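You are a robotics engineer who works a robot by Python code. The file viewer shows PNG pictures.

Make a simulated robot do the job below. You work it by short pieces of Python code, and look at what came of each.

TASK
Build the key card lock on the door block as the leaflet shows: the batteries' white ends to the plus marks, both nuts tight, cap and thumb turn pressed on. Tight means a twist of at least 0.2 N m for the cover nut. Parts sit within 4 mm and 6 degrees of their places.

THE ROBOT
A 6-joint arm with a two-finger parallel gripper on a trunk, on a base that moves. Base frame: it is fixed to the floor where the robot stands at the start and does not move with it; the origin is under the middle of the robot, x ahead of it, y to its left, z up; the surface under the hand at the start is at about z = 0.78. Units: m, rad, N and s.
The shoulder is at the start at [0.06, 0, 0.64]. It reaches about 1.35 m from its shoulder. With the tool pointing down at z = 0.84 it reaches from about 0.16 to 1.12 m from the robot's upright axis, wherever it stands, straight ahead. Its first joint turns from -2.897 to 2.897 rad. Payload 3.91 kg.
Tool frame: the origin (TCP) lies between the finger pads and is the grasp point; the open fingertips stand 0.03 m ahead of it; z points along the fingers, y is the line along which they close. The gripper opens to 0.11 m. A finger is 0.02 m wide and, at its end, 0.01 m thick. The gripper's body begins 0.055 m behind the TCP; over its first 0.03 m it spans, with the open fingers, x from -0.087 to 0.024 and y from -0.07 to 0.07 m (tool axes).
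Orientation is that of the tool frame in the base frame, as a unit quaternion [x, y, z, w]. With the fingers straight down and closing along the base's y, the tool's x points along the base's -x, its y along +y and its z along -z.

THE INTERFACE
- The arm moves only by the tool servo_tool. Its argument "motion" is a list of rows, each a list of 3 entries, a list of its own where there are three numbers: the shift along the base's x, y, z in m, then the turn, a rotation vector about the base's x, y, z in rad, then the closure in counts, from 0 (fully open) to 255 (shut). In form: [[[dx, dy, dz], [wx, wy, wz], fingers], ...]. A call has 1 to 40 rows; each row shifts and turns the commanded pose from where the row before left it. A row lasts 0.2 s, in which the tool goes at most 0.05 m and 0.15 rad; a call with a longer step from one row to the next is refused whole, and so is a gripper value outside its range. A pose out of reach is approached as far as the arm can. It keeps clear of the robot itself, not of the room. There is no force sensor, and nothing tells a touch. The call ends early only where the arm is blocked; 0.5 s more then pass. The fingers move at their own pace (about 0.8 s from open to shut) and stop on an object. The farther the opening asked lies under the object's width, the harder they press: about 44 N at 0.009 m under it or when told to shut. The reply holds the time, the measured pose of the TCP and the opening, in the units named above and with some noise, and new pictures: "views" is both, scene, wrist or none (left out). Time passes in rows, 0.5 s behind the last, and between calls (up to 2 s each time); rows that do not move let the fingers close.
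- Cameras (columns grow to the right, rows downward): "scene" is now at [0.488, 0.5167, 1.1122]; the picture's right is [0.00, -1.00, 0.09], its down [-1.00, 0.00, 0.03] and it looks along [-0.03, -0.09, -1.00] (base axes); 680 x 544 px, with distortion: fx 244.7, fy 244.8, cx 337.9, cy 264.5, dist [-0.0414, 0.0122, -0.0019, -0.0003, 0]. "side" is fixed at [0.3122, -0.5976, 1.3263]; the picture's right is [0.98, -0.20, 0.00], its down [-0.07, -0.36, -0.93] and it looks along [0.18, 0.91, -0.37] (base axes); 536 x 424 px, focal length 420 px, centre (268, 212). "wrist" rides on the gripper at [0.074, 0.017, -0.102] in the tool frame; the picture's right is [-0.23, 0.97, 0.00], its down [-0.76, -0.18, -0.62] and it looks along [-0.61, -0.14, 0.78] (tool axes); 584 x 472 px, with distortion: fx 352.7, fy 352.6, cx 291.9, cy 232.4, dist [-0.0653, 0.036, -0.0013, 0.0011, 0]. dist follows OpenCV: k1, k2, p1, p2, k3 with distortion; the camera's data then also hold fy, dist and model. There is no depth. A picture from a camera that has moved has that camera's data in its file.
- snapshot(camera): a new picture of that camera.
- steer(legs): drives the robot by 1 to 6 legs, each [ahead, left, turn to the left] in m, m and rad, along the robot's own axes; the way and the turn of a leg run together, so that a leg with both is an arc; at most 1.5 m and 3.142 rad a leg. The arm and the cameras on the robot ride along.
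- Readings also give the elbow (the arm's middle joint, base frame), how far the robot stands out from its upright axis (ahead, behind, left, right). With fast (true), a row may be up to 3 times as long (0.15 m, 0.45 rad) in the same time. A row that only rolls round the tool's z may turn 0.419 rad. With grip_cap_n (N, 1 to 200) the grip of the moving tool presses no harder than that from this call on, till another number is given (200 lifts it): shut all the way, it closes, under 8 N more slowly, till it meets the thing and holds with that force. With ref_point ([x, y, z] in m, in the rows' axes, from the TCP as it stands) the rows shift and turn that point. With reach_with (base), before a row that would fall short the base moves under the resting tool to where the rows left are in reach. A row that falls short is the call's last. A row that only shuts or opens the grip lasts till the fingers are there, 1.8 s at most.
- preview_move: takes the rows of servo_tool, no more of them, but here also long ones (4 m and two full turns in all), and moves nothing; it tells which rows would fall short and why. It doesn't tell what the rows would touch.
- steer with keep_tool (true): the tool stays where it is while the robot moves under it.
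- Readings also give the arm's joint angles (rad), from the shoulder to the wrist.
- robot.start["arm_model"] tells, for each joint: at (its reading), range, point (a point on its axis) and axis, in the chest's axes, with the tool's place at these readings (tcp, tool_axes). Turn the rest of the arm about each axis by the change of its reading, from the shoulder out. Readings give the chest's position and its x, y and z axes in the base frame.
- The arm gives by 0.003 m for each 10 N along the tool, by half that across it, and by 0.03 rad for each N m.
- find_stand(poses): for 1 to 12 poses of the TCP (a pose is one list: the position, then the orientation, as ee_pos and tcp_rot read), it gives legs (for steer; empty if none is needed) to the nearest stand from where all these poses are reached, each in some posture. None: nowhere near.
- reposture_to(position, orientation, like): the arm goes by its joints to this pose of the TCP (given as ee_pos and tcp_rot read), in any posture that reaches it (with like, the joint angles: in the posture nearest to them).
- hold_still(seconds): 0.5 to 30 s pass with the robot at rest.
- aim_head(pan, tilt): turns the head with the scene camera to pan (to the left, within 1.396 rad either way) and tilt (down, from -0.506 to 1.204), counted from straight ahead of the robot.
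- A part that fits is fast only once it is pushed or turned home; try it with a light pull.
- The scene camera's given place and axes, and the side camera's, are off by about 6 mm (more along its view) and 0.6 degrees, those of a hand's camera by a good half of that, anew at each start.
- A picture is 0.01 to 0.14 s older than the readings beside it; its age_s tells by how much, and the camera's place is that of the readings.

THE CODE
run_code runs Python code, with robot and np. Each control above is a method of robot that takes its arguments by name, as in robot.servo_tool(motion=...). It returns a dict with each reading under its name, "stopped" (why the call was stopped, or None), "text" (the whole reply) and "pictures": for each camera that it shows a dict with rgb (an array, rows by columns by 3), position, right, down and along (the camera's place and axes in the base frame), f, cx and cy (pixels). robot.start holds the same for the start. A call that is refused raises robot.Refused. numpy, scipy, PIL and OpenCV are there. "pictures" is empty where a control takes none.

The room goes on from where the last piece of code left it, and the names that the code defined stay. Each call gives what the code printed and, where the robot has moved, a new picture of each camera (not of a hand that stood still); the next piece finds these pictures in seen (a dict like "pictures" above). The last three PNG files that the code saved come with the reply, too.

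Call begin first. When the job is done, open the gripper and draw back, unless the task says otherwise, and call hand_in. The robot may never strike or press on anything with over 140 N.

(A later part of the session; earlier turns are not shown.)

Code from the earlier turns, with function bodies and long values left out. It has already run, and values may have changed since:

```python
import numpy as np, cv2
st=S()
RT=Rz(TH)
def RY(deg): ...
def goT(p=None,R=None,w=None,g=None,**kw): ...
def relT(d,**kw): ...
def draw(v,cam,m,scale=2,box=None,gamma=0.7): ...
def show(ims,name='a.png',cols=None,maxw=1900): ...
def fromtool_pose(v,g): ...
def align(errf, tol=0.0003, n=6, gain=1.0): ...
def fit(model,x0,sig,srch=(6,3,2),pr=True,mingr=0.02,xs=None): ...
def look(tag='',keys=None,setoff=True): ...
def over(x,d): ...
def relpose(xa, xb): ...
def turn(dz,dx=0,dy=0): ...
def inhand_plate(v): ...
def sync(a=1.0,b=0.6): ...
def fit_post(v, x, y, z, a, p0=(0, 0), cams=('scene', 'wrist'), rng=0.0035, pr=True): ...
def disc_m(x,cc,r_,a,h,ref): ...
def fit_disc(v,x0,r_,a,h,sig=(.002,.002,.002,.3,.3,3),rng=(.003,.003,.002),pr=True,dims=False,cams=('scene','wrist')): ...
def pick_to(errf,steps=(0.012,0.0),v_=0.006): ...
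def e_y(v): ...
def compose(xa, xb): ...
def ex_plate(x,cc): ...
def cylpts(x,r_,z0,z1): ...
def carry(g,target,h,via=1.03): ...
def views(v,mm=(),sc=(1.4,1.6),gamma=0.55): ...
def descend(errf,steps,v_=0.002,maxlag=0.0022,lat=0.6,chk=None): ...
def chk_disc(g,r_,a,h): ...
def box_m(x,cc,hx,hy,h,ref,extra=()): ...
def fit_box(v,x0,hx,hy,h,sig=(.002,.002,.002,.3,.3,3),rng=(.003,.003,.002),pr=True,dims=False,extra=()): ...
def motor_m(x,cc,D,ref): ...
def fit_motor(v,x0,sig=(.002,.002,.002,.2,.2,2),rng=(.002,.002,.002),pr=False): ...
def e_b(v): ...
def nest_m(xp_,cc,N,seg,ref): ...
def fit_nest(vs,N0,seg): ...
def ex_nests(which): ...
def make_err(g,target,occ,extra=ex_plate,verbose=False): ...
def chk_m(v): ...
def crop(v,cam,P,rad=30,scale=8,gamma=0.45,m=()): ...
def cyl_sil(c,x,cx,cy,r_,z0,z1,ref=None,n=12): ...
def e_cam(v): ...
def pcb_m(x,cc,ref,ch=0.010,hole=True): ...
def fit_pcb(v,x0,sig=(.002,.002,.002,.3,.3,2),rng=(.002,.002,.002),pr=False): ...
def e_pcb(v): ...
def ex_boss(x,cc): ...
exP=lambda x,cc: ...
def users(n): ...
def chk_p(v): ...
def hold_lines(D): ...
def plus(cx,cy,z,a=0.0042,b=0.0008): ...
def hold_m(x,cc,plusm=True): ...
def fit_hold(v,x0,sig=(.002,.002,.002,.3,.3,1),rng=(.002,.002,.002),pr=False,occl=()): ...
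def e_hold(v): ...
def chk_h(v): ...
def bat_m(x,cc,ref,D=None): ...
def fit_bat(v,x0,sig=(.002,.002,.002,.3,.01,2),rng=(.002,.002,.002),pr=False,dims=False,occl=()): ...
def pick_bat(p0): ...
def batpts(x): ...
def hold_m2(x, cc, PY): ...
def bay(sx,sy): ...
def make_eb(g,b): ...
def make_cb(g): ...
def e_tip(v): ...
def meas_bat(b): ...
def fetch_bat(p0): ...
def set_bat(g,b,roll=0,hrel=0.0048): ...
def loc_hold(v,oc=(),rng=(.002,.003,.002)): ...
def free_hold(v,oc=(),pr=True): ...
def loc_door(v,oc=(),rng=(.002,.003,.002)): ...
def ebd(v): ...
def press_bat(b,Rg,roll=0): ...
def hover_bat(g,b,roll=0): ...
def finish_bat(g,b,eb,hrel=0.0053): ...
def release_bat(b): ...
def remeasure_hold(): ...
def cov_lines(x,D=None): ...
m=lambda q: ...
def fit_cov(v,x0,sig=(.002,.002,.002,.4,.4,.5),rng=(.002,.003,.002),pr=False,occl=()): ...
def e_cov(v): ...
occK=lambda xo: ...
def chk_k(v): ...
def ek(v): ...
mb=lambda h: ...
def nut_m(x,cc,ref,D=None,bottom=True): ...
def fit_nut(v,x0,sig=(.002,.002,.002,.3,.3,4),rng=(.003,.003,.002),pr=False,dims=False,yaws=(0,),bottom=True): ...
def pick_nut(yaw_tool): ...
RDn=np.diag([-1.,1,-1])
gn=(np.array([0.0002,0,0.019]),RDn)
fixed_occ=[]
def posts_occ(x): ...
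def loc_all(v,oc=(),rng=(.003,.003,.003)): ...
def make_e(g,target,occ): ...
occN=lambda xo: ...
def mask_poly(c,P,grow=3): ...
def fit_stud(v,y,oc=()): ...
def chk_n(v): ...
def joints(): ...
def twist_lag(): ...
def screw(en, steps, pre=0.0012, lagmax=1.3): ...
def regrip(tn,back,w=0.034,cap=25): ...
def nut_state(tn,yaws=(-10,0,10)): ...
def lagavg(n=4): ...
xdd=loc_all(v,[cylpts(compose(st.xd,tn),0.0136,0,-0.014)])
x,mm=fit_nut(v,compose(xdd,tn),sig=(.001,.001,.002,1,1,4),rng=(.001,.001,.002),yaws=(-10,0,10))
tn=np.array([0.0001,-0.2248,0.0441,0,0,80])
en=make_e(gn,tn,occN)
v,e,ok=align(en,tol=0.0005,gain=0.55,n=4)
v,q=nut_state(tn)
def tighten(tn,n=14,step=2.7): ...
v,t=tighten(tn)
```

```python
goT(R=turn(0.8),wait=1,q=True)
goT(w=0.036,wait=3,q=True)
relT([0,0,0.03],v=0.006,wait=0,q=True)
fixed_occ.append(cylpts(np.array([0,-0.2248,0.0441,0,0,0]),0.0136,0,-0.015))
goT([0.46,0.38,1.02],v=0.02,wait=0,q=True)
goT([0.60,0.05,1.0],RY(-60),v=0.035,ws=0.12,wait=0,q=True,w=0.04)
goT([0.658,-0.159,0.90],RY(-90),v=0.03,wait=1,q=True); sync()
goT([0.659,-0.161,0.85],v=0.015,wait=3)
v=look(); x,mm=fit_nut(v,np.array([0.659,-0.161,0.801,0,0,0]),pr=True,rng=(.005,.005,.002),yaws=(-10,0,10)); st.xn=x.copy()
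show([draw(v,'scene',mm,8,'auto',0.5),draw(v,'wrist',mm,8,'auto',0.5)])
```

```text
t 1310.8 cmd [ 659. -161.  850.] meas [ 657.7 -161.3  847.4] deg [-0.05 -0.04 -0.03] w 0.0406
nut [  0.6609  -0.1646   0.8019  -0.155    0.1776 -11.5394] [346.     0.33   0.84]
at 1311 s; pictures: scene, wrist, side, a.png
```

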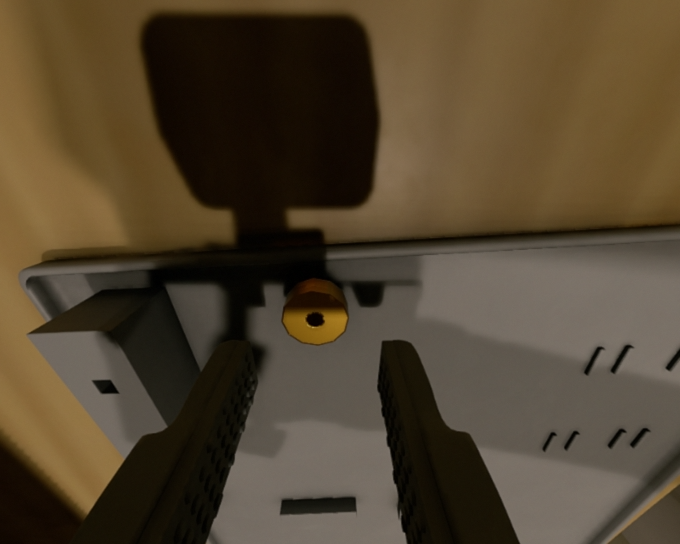

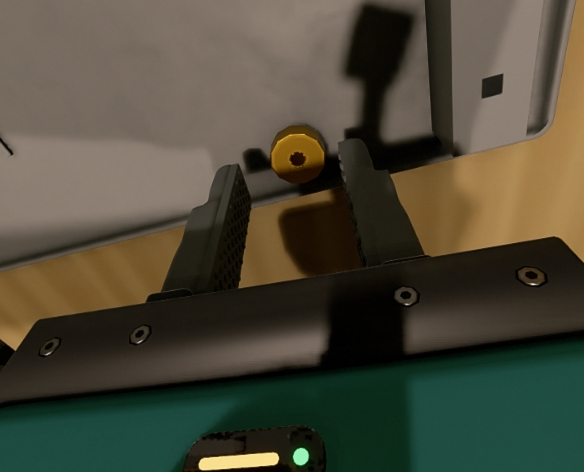

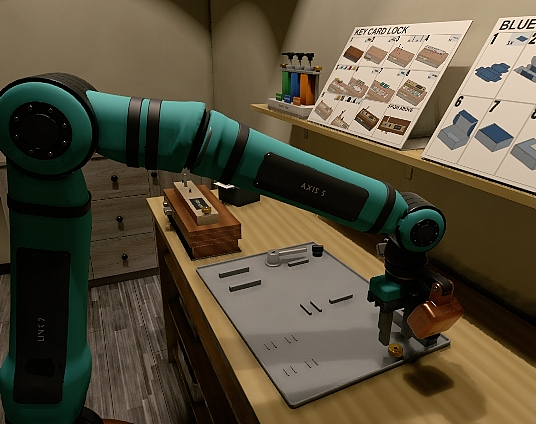

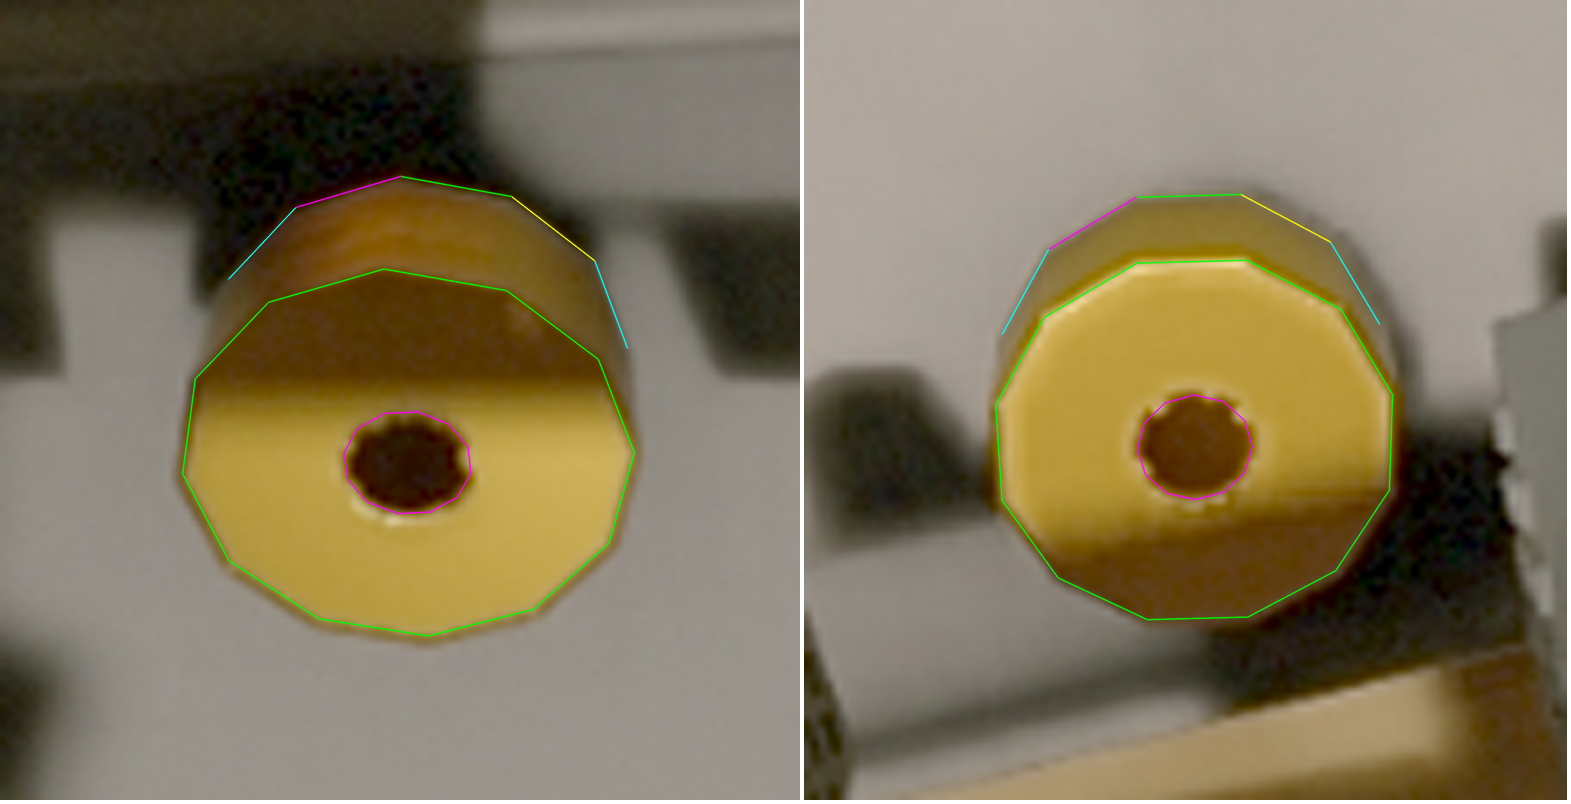

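```python
v,g_=pick_nut(-90-11.5); print(g_)
gn=(np.array([g_[0][0],0,g_[0][2]]),RDn)
goT([0.62,-0.10,1.0],v=0.03,wait=0,q=True)
goT([0.55,0.1,1.03],RY(0),v=0.035,ws=0.12,wait=0,q=True)
goT([0.55,0.25,1.04],RY(90),v=0.035,ws=0.12,wait=0,q=True)
tn=np.array([0,0.072,0.0441,0,0,90])
carry(gn,tn,0.045,via=1.04)
en=make_e(gn,tn,occN); v=look(); e=en(v); print(np.round(e*1e3,2),v['fq'],np.round(v['rel'][3:],2),joints())
q,m1=fit_stud(v,0.072,occN(v['xo']))
show([draw(v,'scene',m1,10,'auto',0.5),draw(v,'wrist',m1,10,'auto',0.5)],'b.png'); views(v)
```

```text
nut [  0.6613  -0.1641   0.8024   0.0559  -0.2808 -11.528 ] [332.     0.37   0.73]
   err [  2.3  -3.1 -28.3]
nut [  0.6607  -0.1642   0.802    0.527   -0.3853 -11.8136] [340.     0.58   0.67]
   err [ -0.6  -0.1 -12.4]
nut [  0.6607  -0.163    0.8015   0.6297  -0.2138 -11.5834] [331.     0.52   0.66]
   err [ 0.   1.2 -0.5]
nut [  0.6598  -0.163    0.8007   0.5997  -0.1166 -11.269 ] [326.     0.54   0.61]
   [-0.9  0.5 -1.3]
nut [  0.66    -0.1639   0.801    0.482   -0.1754 -12.5735] [326.     0.58   0.59]
   [-0.1 -0.6 -1. ]
t 1318.3 cmd [ 660.2 -163.2  821.3] meas [ 660.4 -164.3  821. ] deg [-0.    0.    0.15] w 0.0251
t 1320.6 cmd [ 660.2 -163.2  868.3] meas [ 660.2 -164.8  867.8] deg [0.1  0.06 0.15] w 0.0251
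nut [  0.66    -0.1636   0.8479   1.1757  -0.5285 -11.357 ] [236.     0.46   0.69]
[-0.46 -0.1  20.42]
(array([-0.0005, -0.0001,  0.0204]), array([[-0.0002,  0.9998, -0.0199],
       [ 1.    , -0.    , -0.0085],
       [-0.0085, -0.0199, -0.9998]]))
t 1336.1 cmd [460.3 687.5 975.7] meas [460.  688.4 973.9] deg [0.09 0.07 0.11] w 0.0251
[  1.11  -0.75 -41.6 ] (642, np.float64(0.0895242665406373), np.float64(0.9641744548286605)) [-0.29  0.11  0.15] [-72.2  20.9   0.   73.3   0.   85.6 -29.6]
stud [ 0.08  0.06 -0.84] [62.    0.59  0.58]
at 1336 s; pictures: scene, wrist, side, b.png, a.png
```

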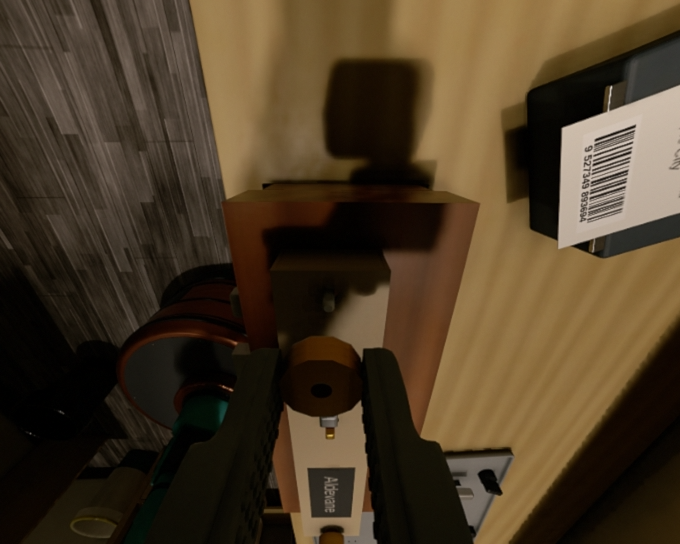

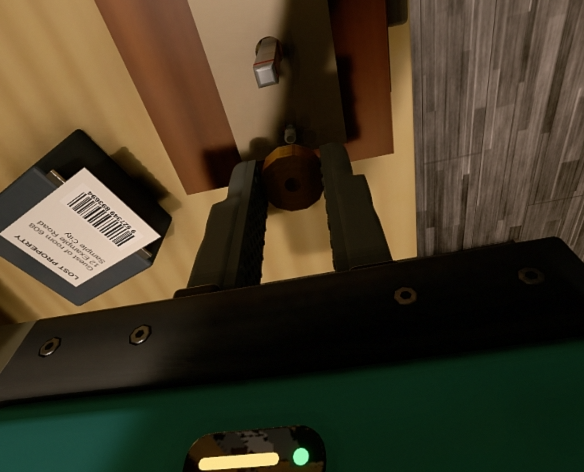

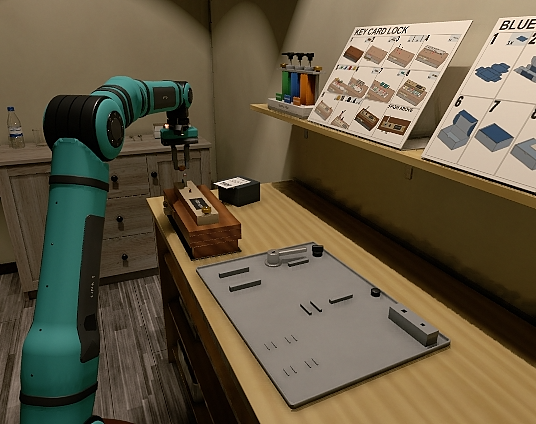

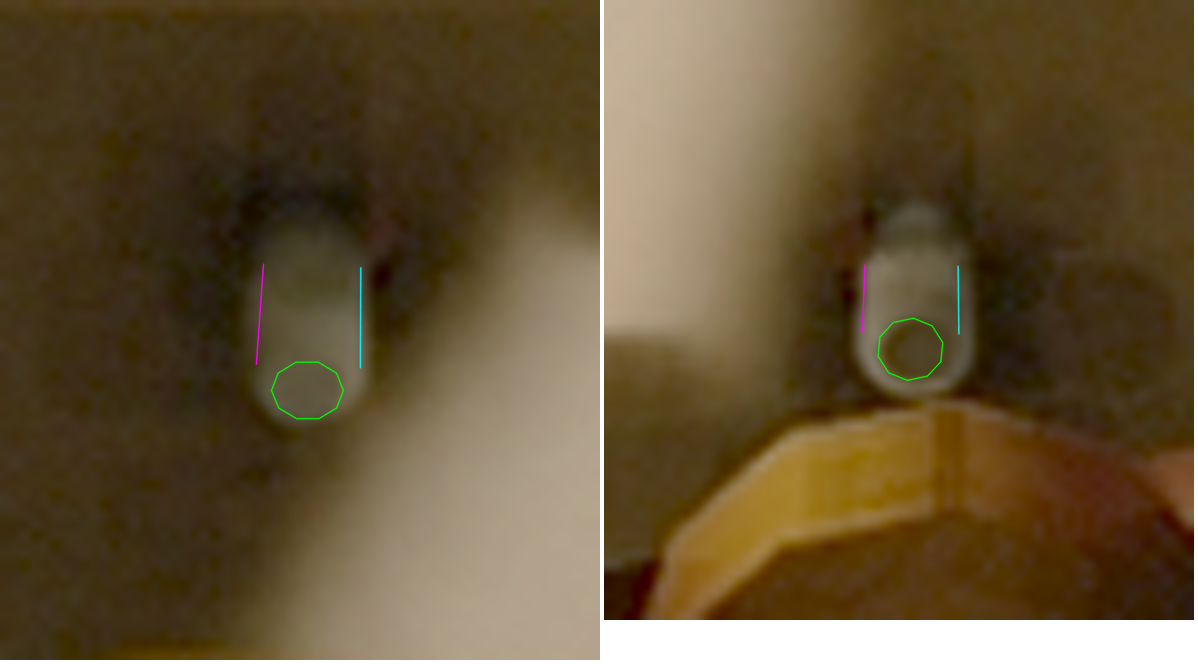

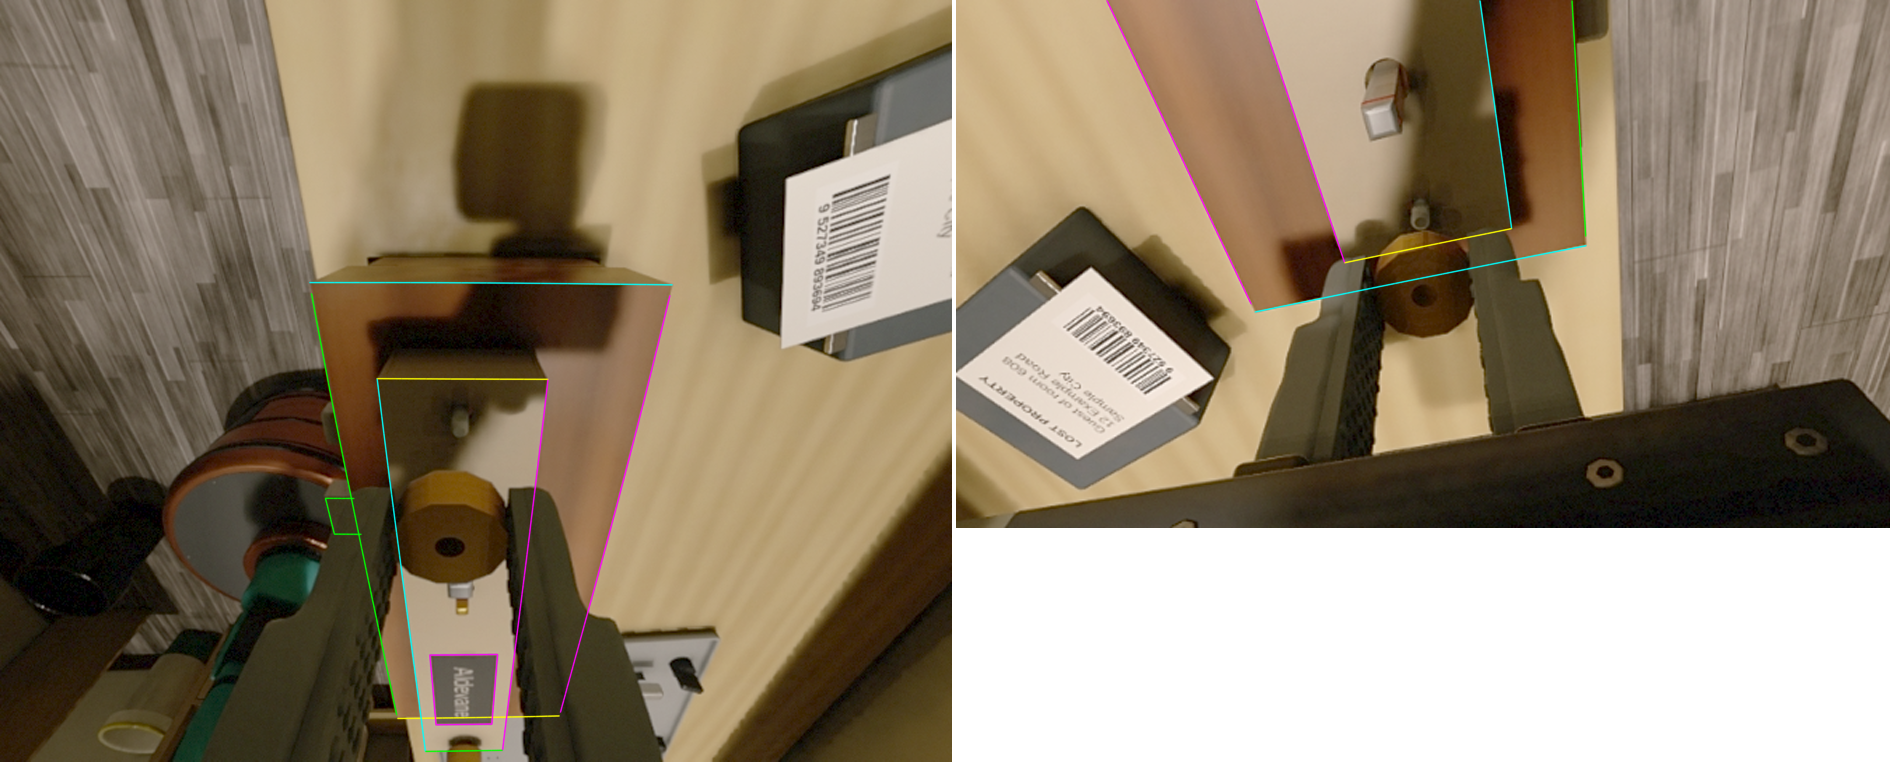

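```python
goT(R=turn(60),ws=0.1,wait=2,q=True)
tn=np.array([0,0.072,0.0441,0,0,150]); en=make_e(gn,tn,occN)
v,e,ok=align(en,tol=0.0008,gain=0.7); assert ok
v,e,ok=descend(en,[0.014,-e[2]-0.014-0.017]); print(v['rel'][3:],v['fq']); assert ok
v,e,ok=align(en,tol=0.0004,gain=0.55)
v,e,ok=descend(en,[0.003,0.002,0.002,0.002,0.002,0.002,0.0015,0.0015],chk=chk_n,lat=0.4,maxlag=0.0013)
views(v,v.get('mh',[]))
```

```text
err mm [  2.24   0.3  -42.8 ]
   err mm [  1.03   0.5  -42.31]
   err mm [ -0.14  -0.23 -42.62]
   down 14.0: err mm [  0.36  -0.   -27.75] lag -0.8 w 0.0251
   down 11.6: err mm [ -0.07   0.01 -16.6 ] lag 0.0 w 0.0251
[-0.0953  0.2469 -0.2581] (688, np.float64(0.14343647725412284), np.float64(0.8313953488372093))
   err mm [ -0.07   0.03 -16.62]
   down 3.0: err mm [  0.2   -0.4  -13.83] lag 0.2 w 0.0251
      in hand [-0.1 -0.  -0.1] [-0.6  0.8 -0.1] [236.     0.46   0.67]
   down 2.0: err mm [  0.3    0.19 -11.48] lag -0.2 w 0.0251
      in hand [-0.1 -0.1 -0.1] [-0.4  0.6  0.1] [234.     0.44   0.68]
   down 2.0: err mm [-0.03 -0.2  -9.75] lag 0.1 w 0.0251
      in hand [-0.1 -0.1 -0.2] [ 0.3  0.2 -0.3] [227.     0.37   0.65]
   down 2.0: err mm [ 0.26 -0.59 -8.01] lag 0.3 w 0.0251
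      in hand [-0.1 -0.1 -0.2] [ 0.5  0.1 -0.2] [227.     0.34   0.67]
   down 2.0: err mm [ 0.36  0.07 -5.57] lag -0.3 w 0.0251
      in hand [-0.1 -0.1 -0.2] [ 0.6  0.1 -0.1] [230.     0.36   0.64]
   down 2.0: err mm [ 0.08 -0.22 -3.96] lag 0.2 w 0.0251
      in hand [ 0.  -0.  -0.3] [0.2 0.4 0.2] [230.     0.46   0.64]
   down 1.5: err mm [ 0.08 -0.24 -3.95] lag 1.6 w 0.0251
      in hand [-0.  -0.2 -0.2] [ 1.3 -0.  -0.3] [230.    0.5   0.6]
   BLOCKED
at 1355 s; pictures: scene, wrist, side, a.png
```

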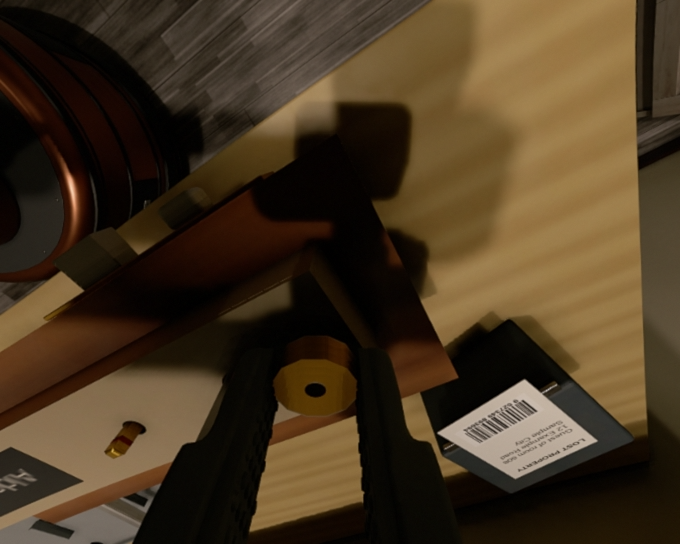

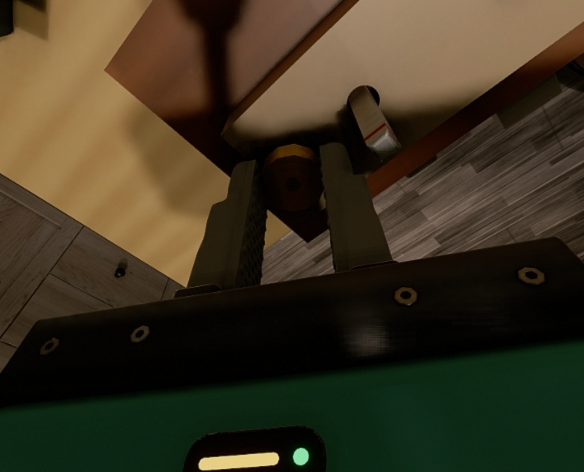

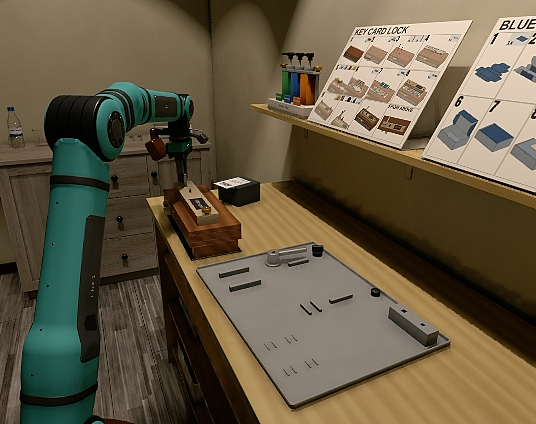

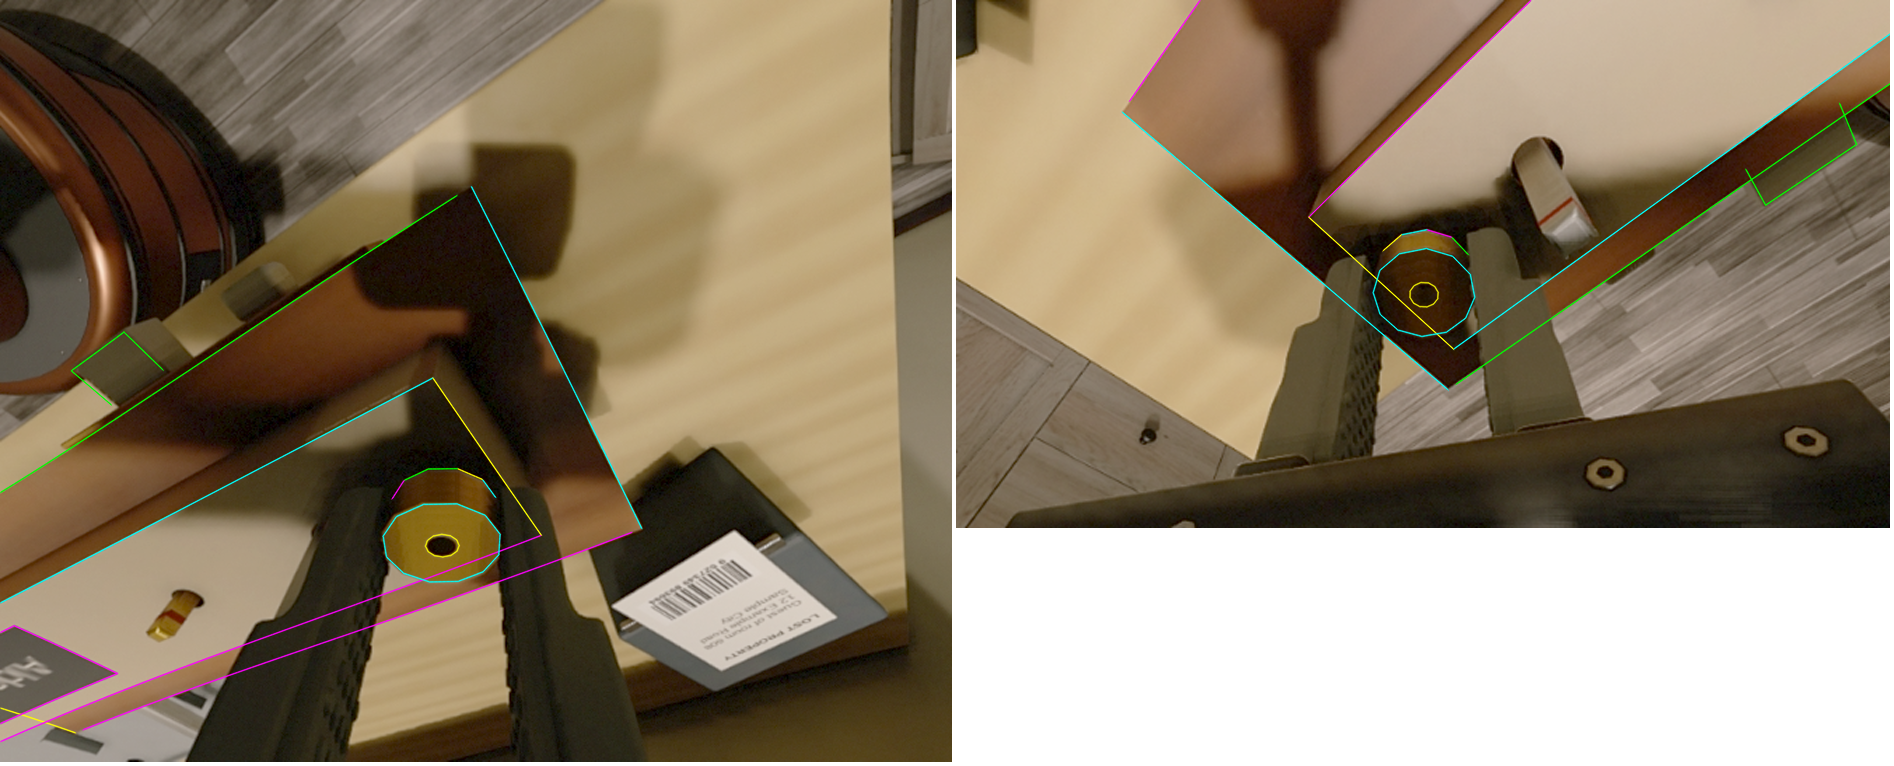

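```python
def tyaw(): 
    a=RT.T@st.R; return np.degrees(np.arctan2(-a[1,0],-a[0,0]))
print(tyaw())
st.comp=0.0016; st.turned=0
v,e,t=screw(en,[20,20,40,40],pre=0.0012,lagmax=0.9)
gn=(np.array([0.0,0,0.0195]),RDn); en=make_e(gn,tn,occN)
for k in range(3):
    if t: break
    v=regrip(tn,120,w=0.033); assert 143<tyaw()<156,tyaw()
    v,e,t=screw(en,[40,40,40],pre=0.0008,lagmax=0.9)
print(tyaw()); views(v,v['mh'])
```

```text
149.7500000000011
turned 20 err [ 0.15 -0.26 -3.83] comp 1.5 twistlag 0.33 nut in hand [-0.  -0.2 -0.1] -1.0 w 0.0251 j7 -69.9
turned 40 err [ 0.15 -0.25 -3.89] comp 1.5 twistlag -0.06 nut in hand [ 0.1 -0.1  0. ] -0.5 w 0.0251 j7 -49.7
turned 80 err [ 0.19 -0.34 -3.77] comp 1.4 twistlag 0.38 nut in hand [-0.1  0.1  0. ] 1.2 w 0.0251 j7 -10.0
turned 120 err [ 0.23 -0.44 -3.56] comp 1.2 twistlag 0.09 nut in hand [ 0. -0. -0.] -0.2 w 0.0251 j7 30.3
   nut rel. hand [-0.07  0.69 -0.08] yaw 1.0 nut height 3.46 [320.     0.74   0.47]
   nut rel. hand [-0.1   0.7  -0.05] yaw 0.6 nut height 3.50 [323.     0.77   0.46]
   nut rel. hand [-0.3  -0.53 -0.44] yaw -0.1 nut height 3.47 [307.     0.53   0.56]
turned 160 err [-0.11  0.42 -3.33] comp 0.8 twistlag -0.16 nut in hand [ 0.8 -0.1  0.3] -0.5 w 0.0256 j7 -49.5
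turned 200 err [ 0.45  0.28 -3.25] comp 0.7 twistlag -0.03 nut in hand [0.6 0.2 0.2] -0.1 w 0.0256 j7 -9.6
turned 240 err [ 0.8  -0.12 -3.01] comp 0.6 twistlag -0.02 nut in hand [ 0.7 -0.1  0.2] 0.4 w 0.0256 j7 30.4
   nut rel. hand [-0.33 -0.31  0.29] yaw -0.2 nut height 3.16 [310.     0.57   0.6 ]
turned 280 err [-0.06  0.51 -2.24] comp 0.8 twistlag -0.06 nut in hand [ 0.6 -0.   1.3] -0.5 w 0.0254 j7 -49.6
turned 320 err [ 0.44  0.36 -2.14] comp 0.7 twistlag 0.30 nut in hand [0.7 0.1 0.9] 0.4 w 0.0254 j7 -10.0
turned 360 err [ 0.84 -0.13 -1.9 ] comp 0.6 twistlag -0.02 nut in hand [ 0.7 -0.   1. ] 0.3 w 0.0254 j7 30.2
   nut rel. hand [ 0.22 -1.02  1.61] yaw 0.0 nut height 2.86 [296.     0.53   0.63]
   nut rel. hand [ 0.09 -0.    1.13] yaw 0.4 nut height 2.82 [313.     0.58   0.59]
   nut rel. hand [-0.53  0.14 -0.3 ] yaw 1.2 nut height 2.72 [324.     0.69   0.51]
turned 400 err [-0.04  0.13 -3.3 ] comp 0.7 twistlag 0.35 nut in hand [ 0.5 -0.1 -0.4] -0.3 w 0.0255 j7 -50.0
turned 440 err [ 0.35  0.06 -3.21] comp 0.7 twistlag 0.22 nut in hand [ 0.4  0.2 -0.4] 1.2 w 0.0255 j7 -10.0
turned 480 err [ 0.58 -0.22 -2.99] comp 0.6 twistlag 0.45 nut in hand [ 0.5 -0.  -0.4] 0.0 w 0.0255 j7 29.9
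29.749999999998867
at 1419 s; pictures: scene, wrist, side, a.png
```

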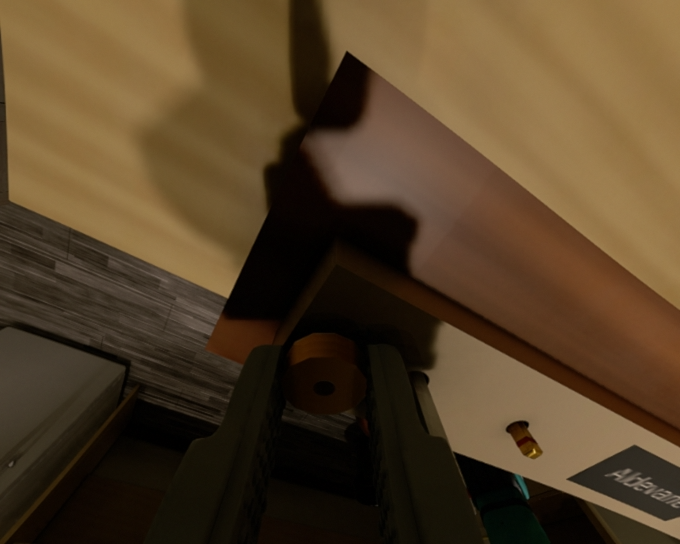

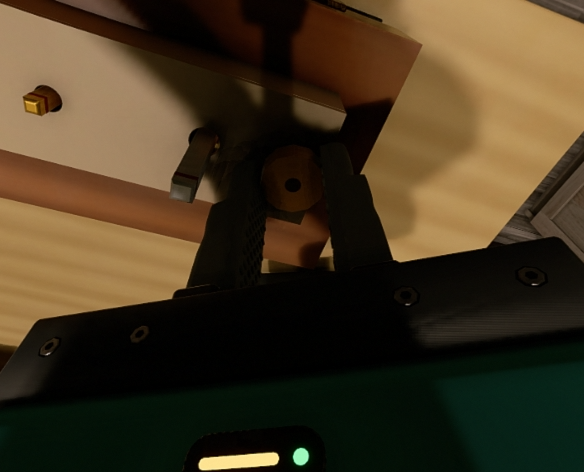

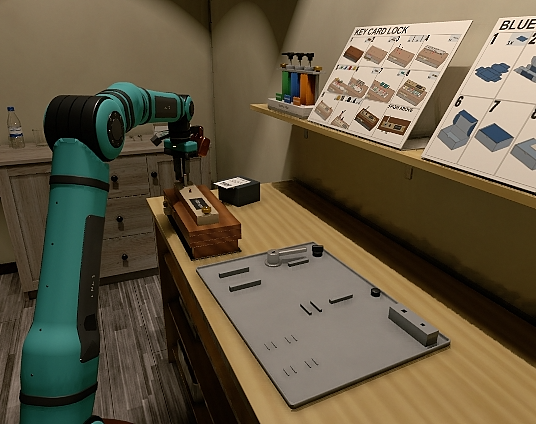

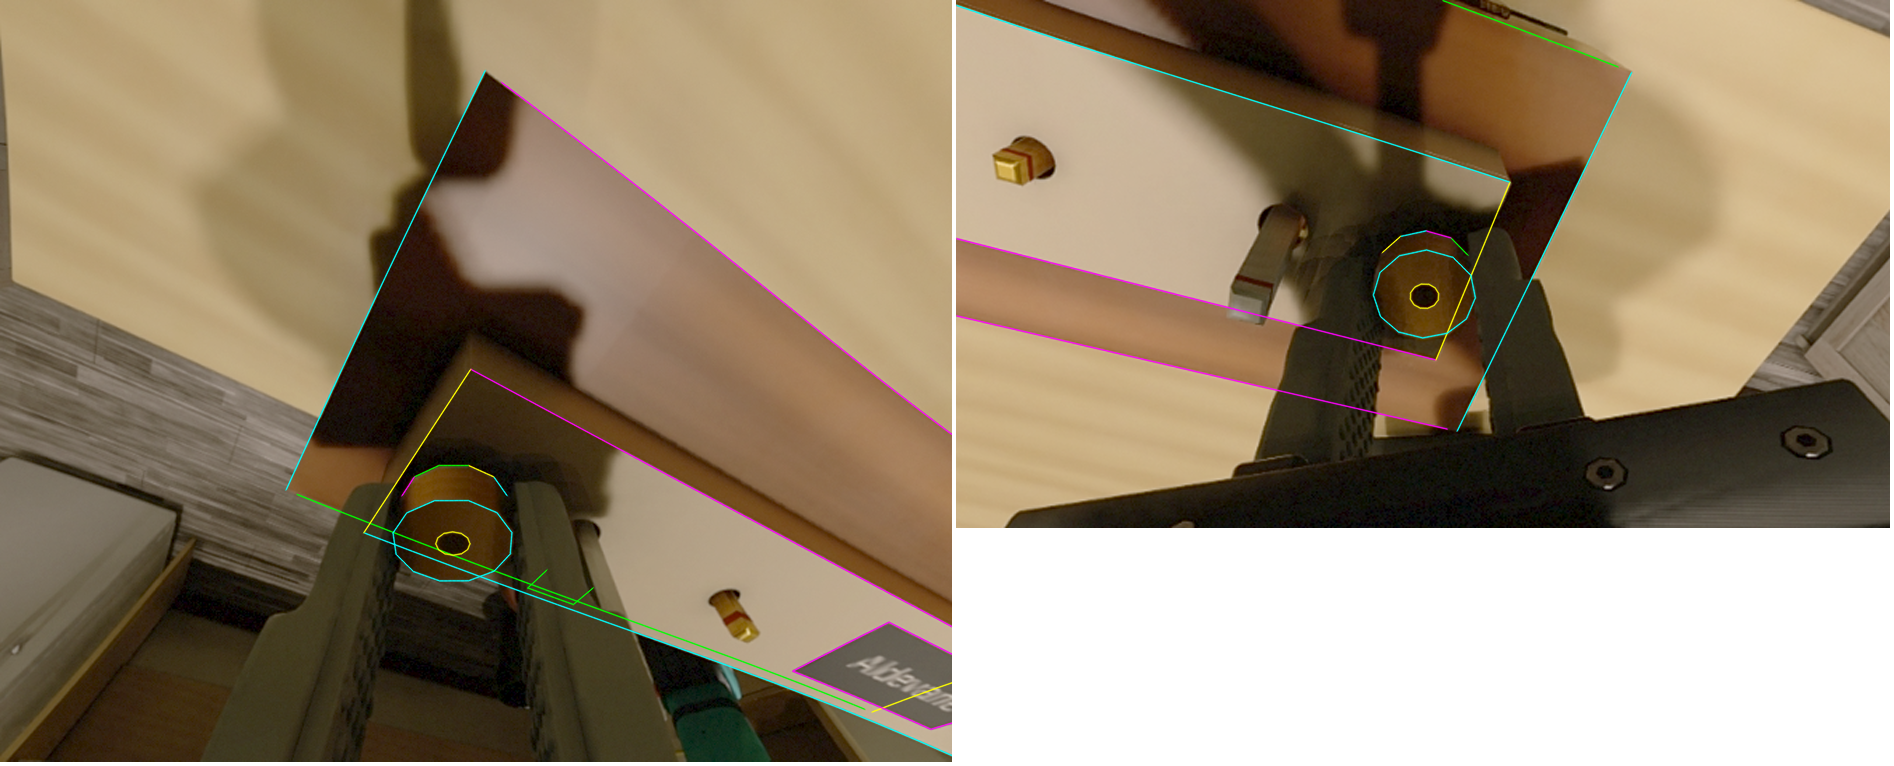

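```python
for k in range(11):
    v=regrip(tn,120,w=0.033); assert 143<tyaw()<157,tyaw()
    v,e,t=screw(en,[40,40,40] if st.turned<1300 else [20]*6,pre=0.0008,lagmax=0.9)
    if t: break
print(tyaw())
```

```text
nut rel. hand [-1.12 -0.06 -0.42] yaw 0.9 nut height 2.58 [312.     0.52   0.59]
   nut rel. hand [-0.34  0.41  0.06] yaw 1.6 nut height 2.54 [322.     0.72   0.49]
turned 520 err [-0.25  0.93 -2.07] comp 0.7 twistlag -0.06 nut in hand [ 1.1 -0.   0.3] 0.5 w 0.0255 j7 -49.6
turned 560 err [ 0.62  0.76 -1.98] comp 0.7 twistlag 0.06 nut in hand [ 0.2 -0.6 -0.5] 3.0 w 0.0255 j7 -9.7
turned 600 err [ 1.28  0.13 -1.79] comp 0.6 twistlag 0.09 nut in hand [-0.3  0.1 -1. ] -2.0 w 0.0255 j7 30.3
   nut rel. hand [-0.69  0.57  0.52] yaw 2.1 nut height 2.23 [322.     0.69   0.5 ]
   nut rel. hand [-0.12 -0.21  0.74] yaw 1.4 nut height 2.18 [322.     0.69   0.51]
turned 640 err [ 0.24 -0.31 -1.74] comp 0.7 twistlag 0.10 nut in hand [ 0.  -0.   0.5] 0.8 w 0.0256 j7 -49.7
turned 680 err [ 0.2  -0.43 -1.63] comp 0.7 twistlag -0.10 nut in hand [-0.1  0.1  0.5] 1.2 w 0.0256 j7 -9.6
turned 720 err [ 0.18 -0.48 -1.44] comp 0.6 twistlag -0.17 nut in hand [-0.1  0.   0.4] 0.5 w 0.0256 j7 30.4
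   nut rel. hand [0.23 0.35 1.25] yaw 0.6 nut height 1.83 [317.     0.74   0.46]
   nut rel. hand [0.02 0.13 0.44] yaw 0.2 nut height 1.79 [322.     0.64   0.53]
turned 760 err [-0.06  0.47 -1.61] comp 0.7 twistlag 0.10 nut in hand [ 0.8 -0.1  0.3] 0.3 w 0.0256 j7 -49.6
turned 800 err [ 0.49  0.31 -1.51] comp 0.7 twistlag 0.06 nut in hand [0.7 0.1 0.3] 1.4 w 0.0256 j7 -9.7
turned 840 err [ 0.86 -0.14 -1.31] comp 0.6 twistlag 0.19 nut in hand [ 0.8 -0.2  0.2] 1.4 w 0.0256 j7 30.2
   nut rel. hand [ 0.64 -0.43 -0.  ] yaw 1.9 nut height 1.46 [318.     0.7    0.49]
   nut rel. hand [ 0.01 -0.31  0.74] yaw 1.2 nut height 1.58 [311.     0.6    0.54]
turned 880 err [-0.04  0.28 -1.17] comp 0.7 twistlag -0.16 nut in hand [ 0.7 -0.   0.4] 1.1 w 0.0256 j7 -49.5
turned 920 err [ 0.44  0.2  -1.06] comp 0.7 twistlag -0.10 nut in hand [0.6 0.1 0.4] 2.2 w 0.0256 j7 -9.6
turned 960 err [ 0.72 -0.18 -0.81] comp 0.5 twistlag -0.02 nut in hand [0.5 0.1 0.5] 1.8 w 0.0256 j7 30.3
   nut rel. hand [-0.4  -0.46  1.9 ] yaw -0.1 nut height 1.26 [302.     0.55   0.6 ]
   nut rel. hand [-0.49  0.54  0.44] yaw 1.1 nut height 1.20 [321.     0.69   0.51]
   nut rel. hand [ 0.09 -0.23  0.72] yaw 0.8 nut height 1.23 [311.     0.59   0.57]
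turned 1000 err [ 0.29 -0.5  -0.78] comp 0.8 twistlag -0.16 nut in hand [-0.2 -0.   0.5] 0.9 w 0.0254 j7 -49.5
turned 1040 err [ 0.16 -0.61 -0.69] comp 0.7 twistlag -0.03 nut in hand [-0.3  0.1  0.5] 1.9 w 0.0254 j7 -9.5
turned 1080 err [ 0.03 -0.61 -0.46] comp 0.6 twistlag -0.06 nut in hand [-0.2  0.1  0.5] 1.7 w 0.0254 j7 30.6
   nut rel. hand [0.6  0.28 1.07] yaw 1.8 nut height 1.03 [312.     0.57   0.58]
   nut rel. hand [ 0.9  -0.1  -0.37] yaw 2.0 nut height 0.96 [327.     0.67   0.52]
   nut rel. hand [-0.81 -0.6  -0.11] yaw 0.8 nut height 0.95 [311.     0.52   0.59]
turned 1120 err [ 0.04 -0.02 -0.57] comp 0.7 twistlag -0.16 nut in hand [ 0.3 -0.1  0.4] 0.6 w 0.0253 j7 -49.6
turned 1160 err [ 0.31 -0.15 -0.47] comp 0.7 twistlag -0.03 nut in hand [0.3 0.1 0.4] 0.8 w 0.0253 j7 -9.6
turned 1200 err [ 0.42 -0.36 -0.23] comp 0.6 twistlag -0.02 nut in hand [0.2 0.1 0.4] 1.1 w 0.0253 j7 30.3
   nut rel. hand [-0.83  0.1   1.06] yaw 0.0 nut height 0.55 [316.     0.6    0.56]
   nut rel. hand [-0.04  0.61  0.69] yaw 1.3 nut height 0.60 [321.     0.69   0.51]
   nut rel. hand [-0.36  0.4  -0.11] yaw 1.4 nut height 0.58 [322.     0.69   0.51]
turned 1240 err [ 0.08  0.15 -0.06] comp 0.7 twistlag -0.06 nut in hand [0.5 0.  0.5] 0.4 w 0.0256 j7 -49.5
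turned 1280 err [ 0.36 -0.05  0.02] comp 0.7 twistlag -0.19 nut in hand [0.4 0.1 0.6] 0.4 w 0.0256 j7 -9.4
   q [465.     0.44   0.7 ]
turned 1320 err [0.54 0.02 0.58] comp 0.2 twistlag -0.17 nut in hand [0.3 0.2 0.5] 1.6 w 0.0256 j7 30.5
   nut rel. hand [-0.34 -0.3   1.19] yaw 0.4 nut height 0.31 [305.     0.55   0.59]
   nut rel. hand [-0.07 -0.68  0.77] yaw 0.8 nut height 0.27 [310.     0.56   0.57]
   nut rel. hand [-0.18  0.31 -0.71] yaw 1.4 nut height 0.23 [324.     0.71   0.5 ]
turned 1340 err [ 0.09 -0.18 -0.21] comp 0.8 twistlag -0.18 nut in hand [ 0.2  0.1 -0.1] -0.2 w 0.0253 j7 -69.5
turned 1360 err [ 0.16 -0.13 -0.2 ] comp 0.8 twistlag -0.00 nut in hand [ 0.2 -0.1  0. ] 0.5 w 0.0253 j7 -49.6
turned 1380 err [ 0.21 -0.2  -0.17] comp 0.8 twistlag 0.02 nut in hand [ 0.2 -0.1  0. ] 0.1 w 0.0253 j7 -29.6
turned 1400 err [ 0.3  -0.26 -0.15] comp 0.8 twistlag 0.06 nut in hand [0.2 0.1 0.1] 0.9 w 0.0253 j7 -9.6
turned 1420 err [ 0.34 -0.36 -0.07] comp 0.7 twistlag -0.31 nut in hand [0.2 0.1 0.1] 0.1 w 0.0253 j7 10.7
turned 1440 err [ 0.35 -0.42 -0.06] comp 0.8 twistlag 0.09 nut in hand [ 0.1  0.1 -0.1] 0.6 w 0.0253 j7 30.2
   nut rel. hand [ 0.1  -0.43 -0.78] yaw 0.5 nut height 0.02 [305.     0.48   0.61]
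turned 1460 err [ 0.46 -0.52 -0.31] comp 0.8 twistlag -0.03 nut in hand [-0.3  0.1 -0.4] 0.5 w 0.0256 j7 -69.5
turned 1480 err [ 0.32 -0.62 -0.36] comp 0.8 twistlag -0.00 nut in hand [-0.3 -0.2 -0.3] 0.8 w 0.0256 j7 -49.7
turned 1500 err [ 0.21 -0.6  -0.31] comp 0.8 twistlag 0.27 nut in hand [-0.3 -0.  -0.3] 1.3 w 0.0256 j7 -30.0
turned 1520 err [ 0.22 -0.52 -0.24] comp 0.7 twistlag 0.22 nut in hand [-0.2  0.1 -0.2] 3.2 w 0.0256 j7 -9.8
turned 1540 err [ 0.15 -0.61 -0.13] comp 0.7 twistlag 0.26 nut in hand [-0.2  0.1 -0.2] 2.1 w 0.0256 j7 10.2
   q [473.     0.29   0.66]
turned 1560 err [-0.05 -0.3   0.5 ] comp 0.2 twistlag 0.34 nut in hand [-0.2  0.  -0.4] -6.0 w 0.0261 j7 30.2
resists
29.750000000000625
at 1590 s; pictures: scene, wrist, side
```

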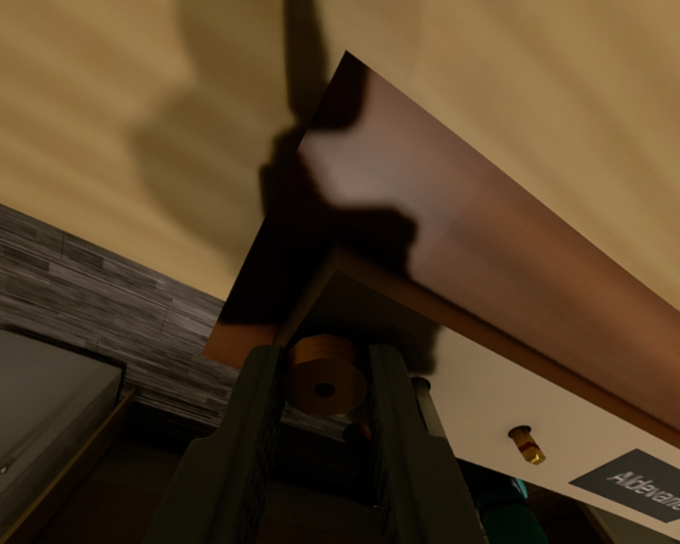

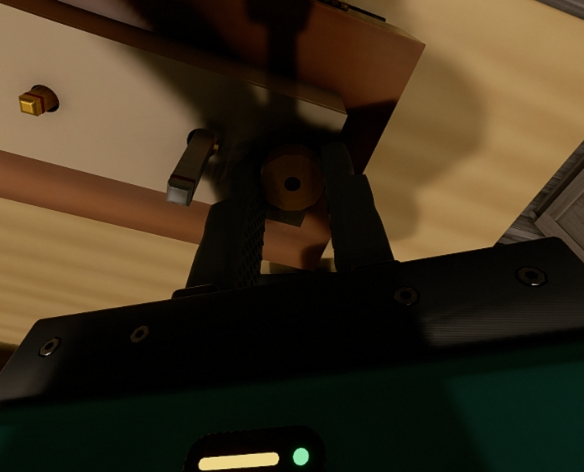

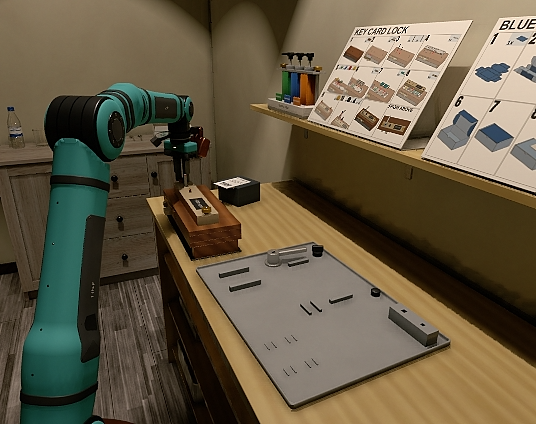

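```python
goT(w=0.033,wait=3,q=True)
goT(R=turn(50),ws=0.14,wait=0,q=True); goT(R=turn(55),ws=0.14,wait=3,q=True)
v,q=nut_state(tn); print(tyaw(),np.round(q[:3]*1e3,2),q[5],fit.q)
goT(R=turn(q[5]),wait=2,q=True)
tn=np.array([0.0001,0.072,0.0441,0,0,130]); en=make_e(gn,tn,occN)
v,e,ok=align(en,tol=0.0005,gain=0.55,n=4)
v,q=nut_state(tn); print(tyaw(),np.round(q[:3]*1e3,2),q[5],fit.q)
goT(g=255,wait=5,grip_cap_n=200,q=True)
n=int((tyaw()-30)/2.7); v,t=tighten(tn,n=min(n,32)); print(t,tyaw())
show([draw(v,'scene',v['mh'],8,'auto',0.4),draw(v,'wrist',v['mh'],8,'auto',0.35)])
```

```text
134.75000000000352 [0.53 0.07 0.11] 1.938603884154901 (294, np.float64(0.3907731962562855), np.float64(0.673469387755102))
   err mm [ 0.1  -0.11  0.33]
136.68860388415848 [ 0.16 -0.4   0.26] -1.550822686203528 (311, np.float64(0.4843620444933625), np.float64(0.6205787781350482))
hand +2.7  twist lag 0.55  nut behind hand 2.2 w 0.0251 [227.     0.57   0.6 ]
hand +5.4  twist lag 0.35  nut behind hand 1.4 w 0.0251 [226.     0.65   0.53]
hand +8.1  twist lag 0.40  nut behind hand 0.5 w 0.0251 [233.     0.61   0.56]
hand +10.8  twist lag 0.38  nut behind hand 1.1 w 0.0251 [230.     0.58   0.56]
hand +13.5  twist lag 0.51  nut behind hand 1.8 w 0.0251 [230.     0.62   0.55]
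hand +16.2  twist lag 0.38  nut behind hand -0.5 w 0.0252 [231.     0.61   0.55]
hand +18.9  twist lag 0.57  nut behind hand 1.8 w 0.0252 [231.     0.63   0.56]
hand +21.6  twist lag 0.60  nut behind hand 2.6 w 0.0252 [227.     0.54   0.62]
hand +24.3  twist lag 0.69  nut behind hand 2.4 w 0.0252 [233.     0.49   0.61]
hand +27.0  twist lag 0.67  nut behind hand 1.3 w 0.0252 [234.     0.56   0.58]
hand +29.7  twist lag 0.75  nut behind hand 3.5 w 0.0252 [229.     0.59   0.56]
hand +32.4  twist lag 0.78  nut behind hand 3.2 w 0.0252 [232.     0.53   0.62]
hand +35.1  twist lag 0.81  nut behind hand 3.2 w 0.0252 [231.     0.55   0.61]
hand +37.8  twist lag 0.87  nut behind hand 2.6 w 0.0252 [237.     0.56   0.57]
hand +40.5  twist lag 0.62  nut behind hand 3.6 w 0.0257 [239.     0.5    0.56]
hand +43.2  twist lag 0.77  nut behind hand 3.7 w 0.0257 [237.     0.49   0.59]
hand +45.9  twist lag 0.61  nut behind hand 3.1 w 0.0257 [242.     0.46   0.59]
hand +48.6  twist lag 0.78  nut behind hand 4.5 w 0.0257 [237.     0.5    0.63]
hand +51.3  twist lag 0.64  nut behind hand 4.6 w 0.0257 [239.     0.46   0.59]
hand +54.0  twist lag 0.42  nut behind hand 4.5 w 0.0257 [237.     0.47   0.62]
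hand +56.7  twist lag 0.93  nut behind hand 4.0 w 0.0257 [241.     0.41   0.61]
hand +59.4  twist lag 0.71  nut behind hand 3.8 w 0.0257 [237.     0.46   0.59]
hand +62.1  twist lag 0.82  nut behind hand 4.9 w 0.0257 [240.     0.48   0.58]
hand +64.8  twist lag 1.01  nut behind hand 5.6 w 0.0258 [242.     0.43   0.61]
hand +67.5  twist lag 0.78  nut behind hand 6.7 w 0.0255 [236.     0.47   0.6 ]
hand +70.2  twist lag 0.80  nut behind hand 6.9 w 0.0255 [245.     0.47   0.59]
hand +72.9  twist lag 0.82  nut behind hand 9.2 w 0.0255 [240.     0.51   0.58]
True 63.78860388415675
at 1636 s; pictures: scene, wrist, side, a.png
```

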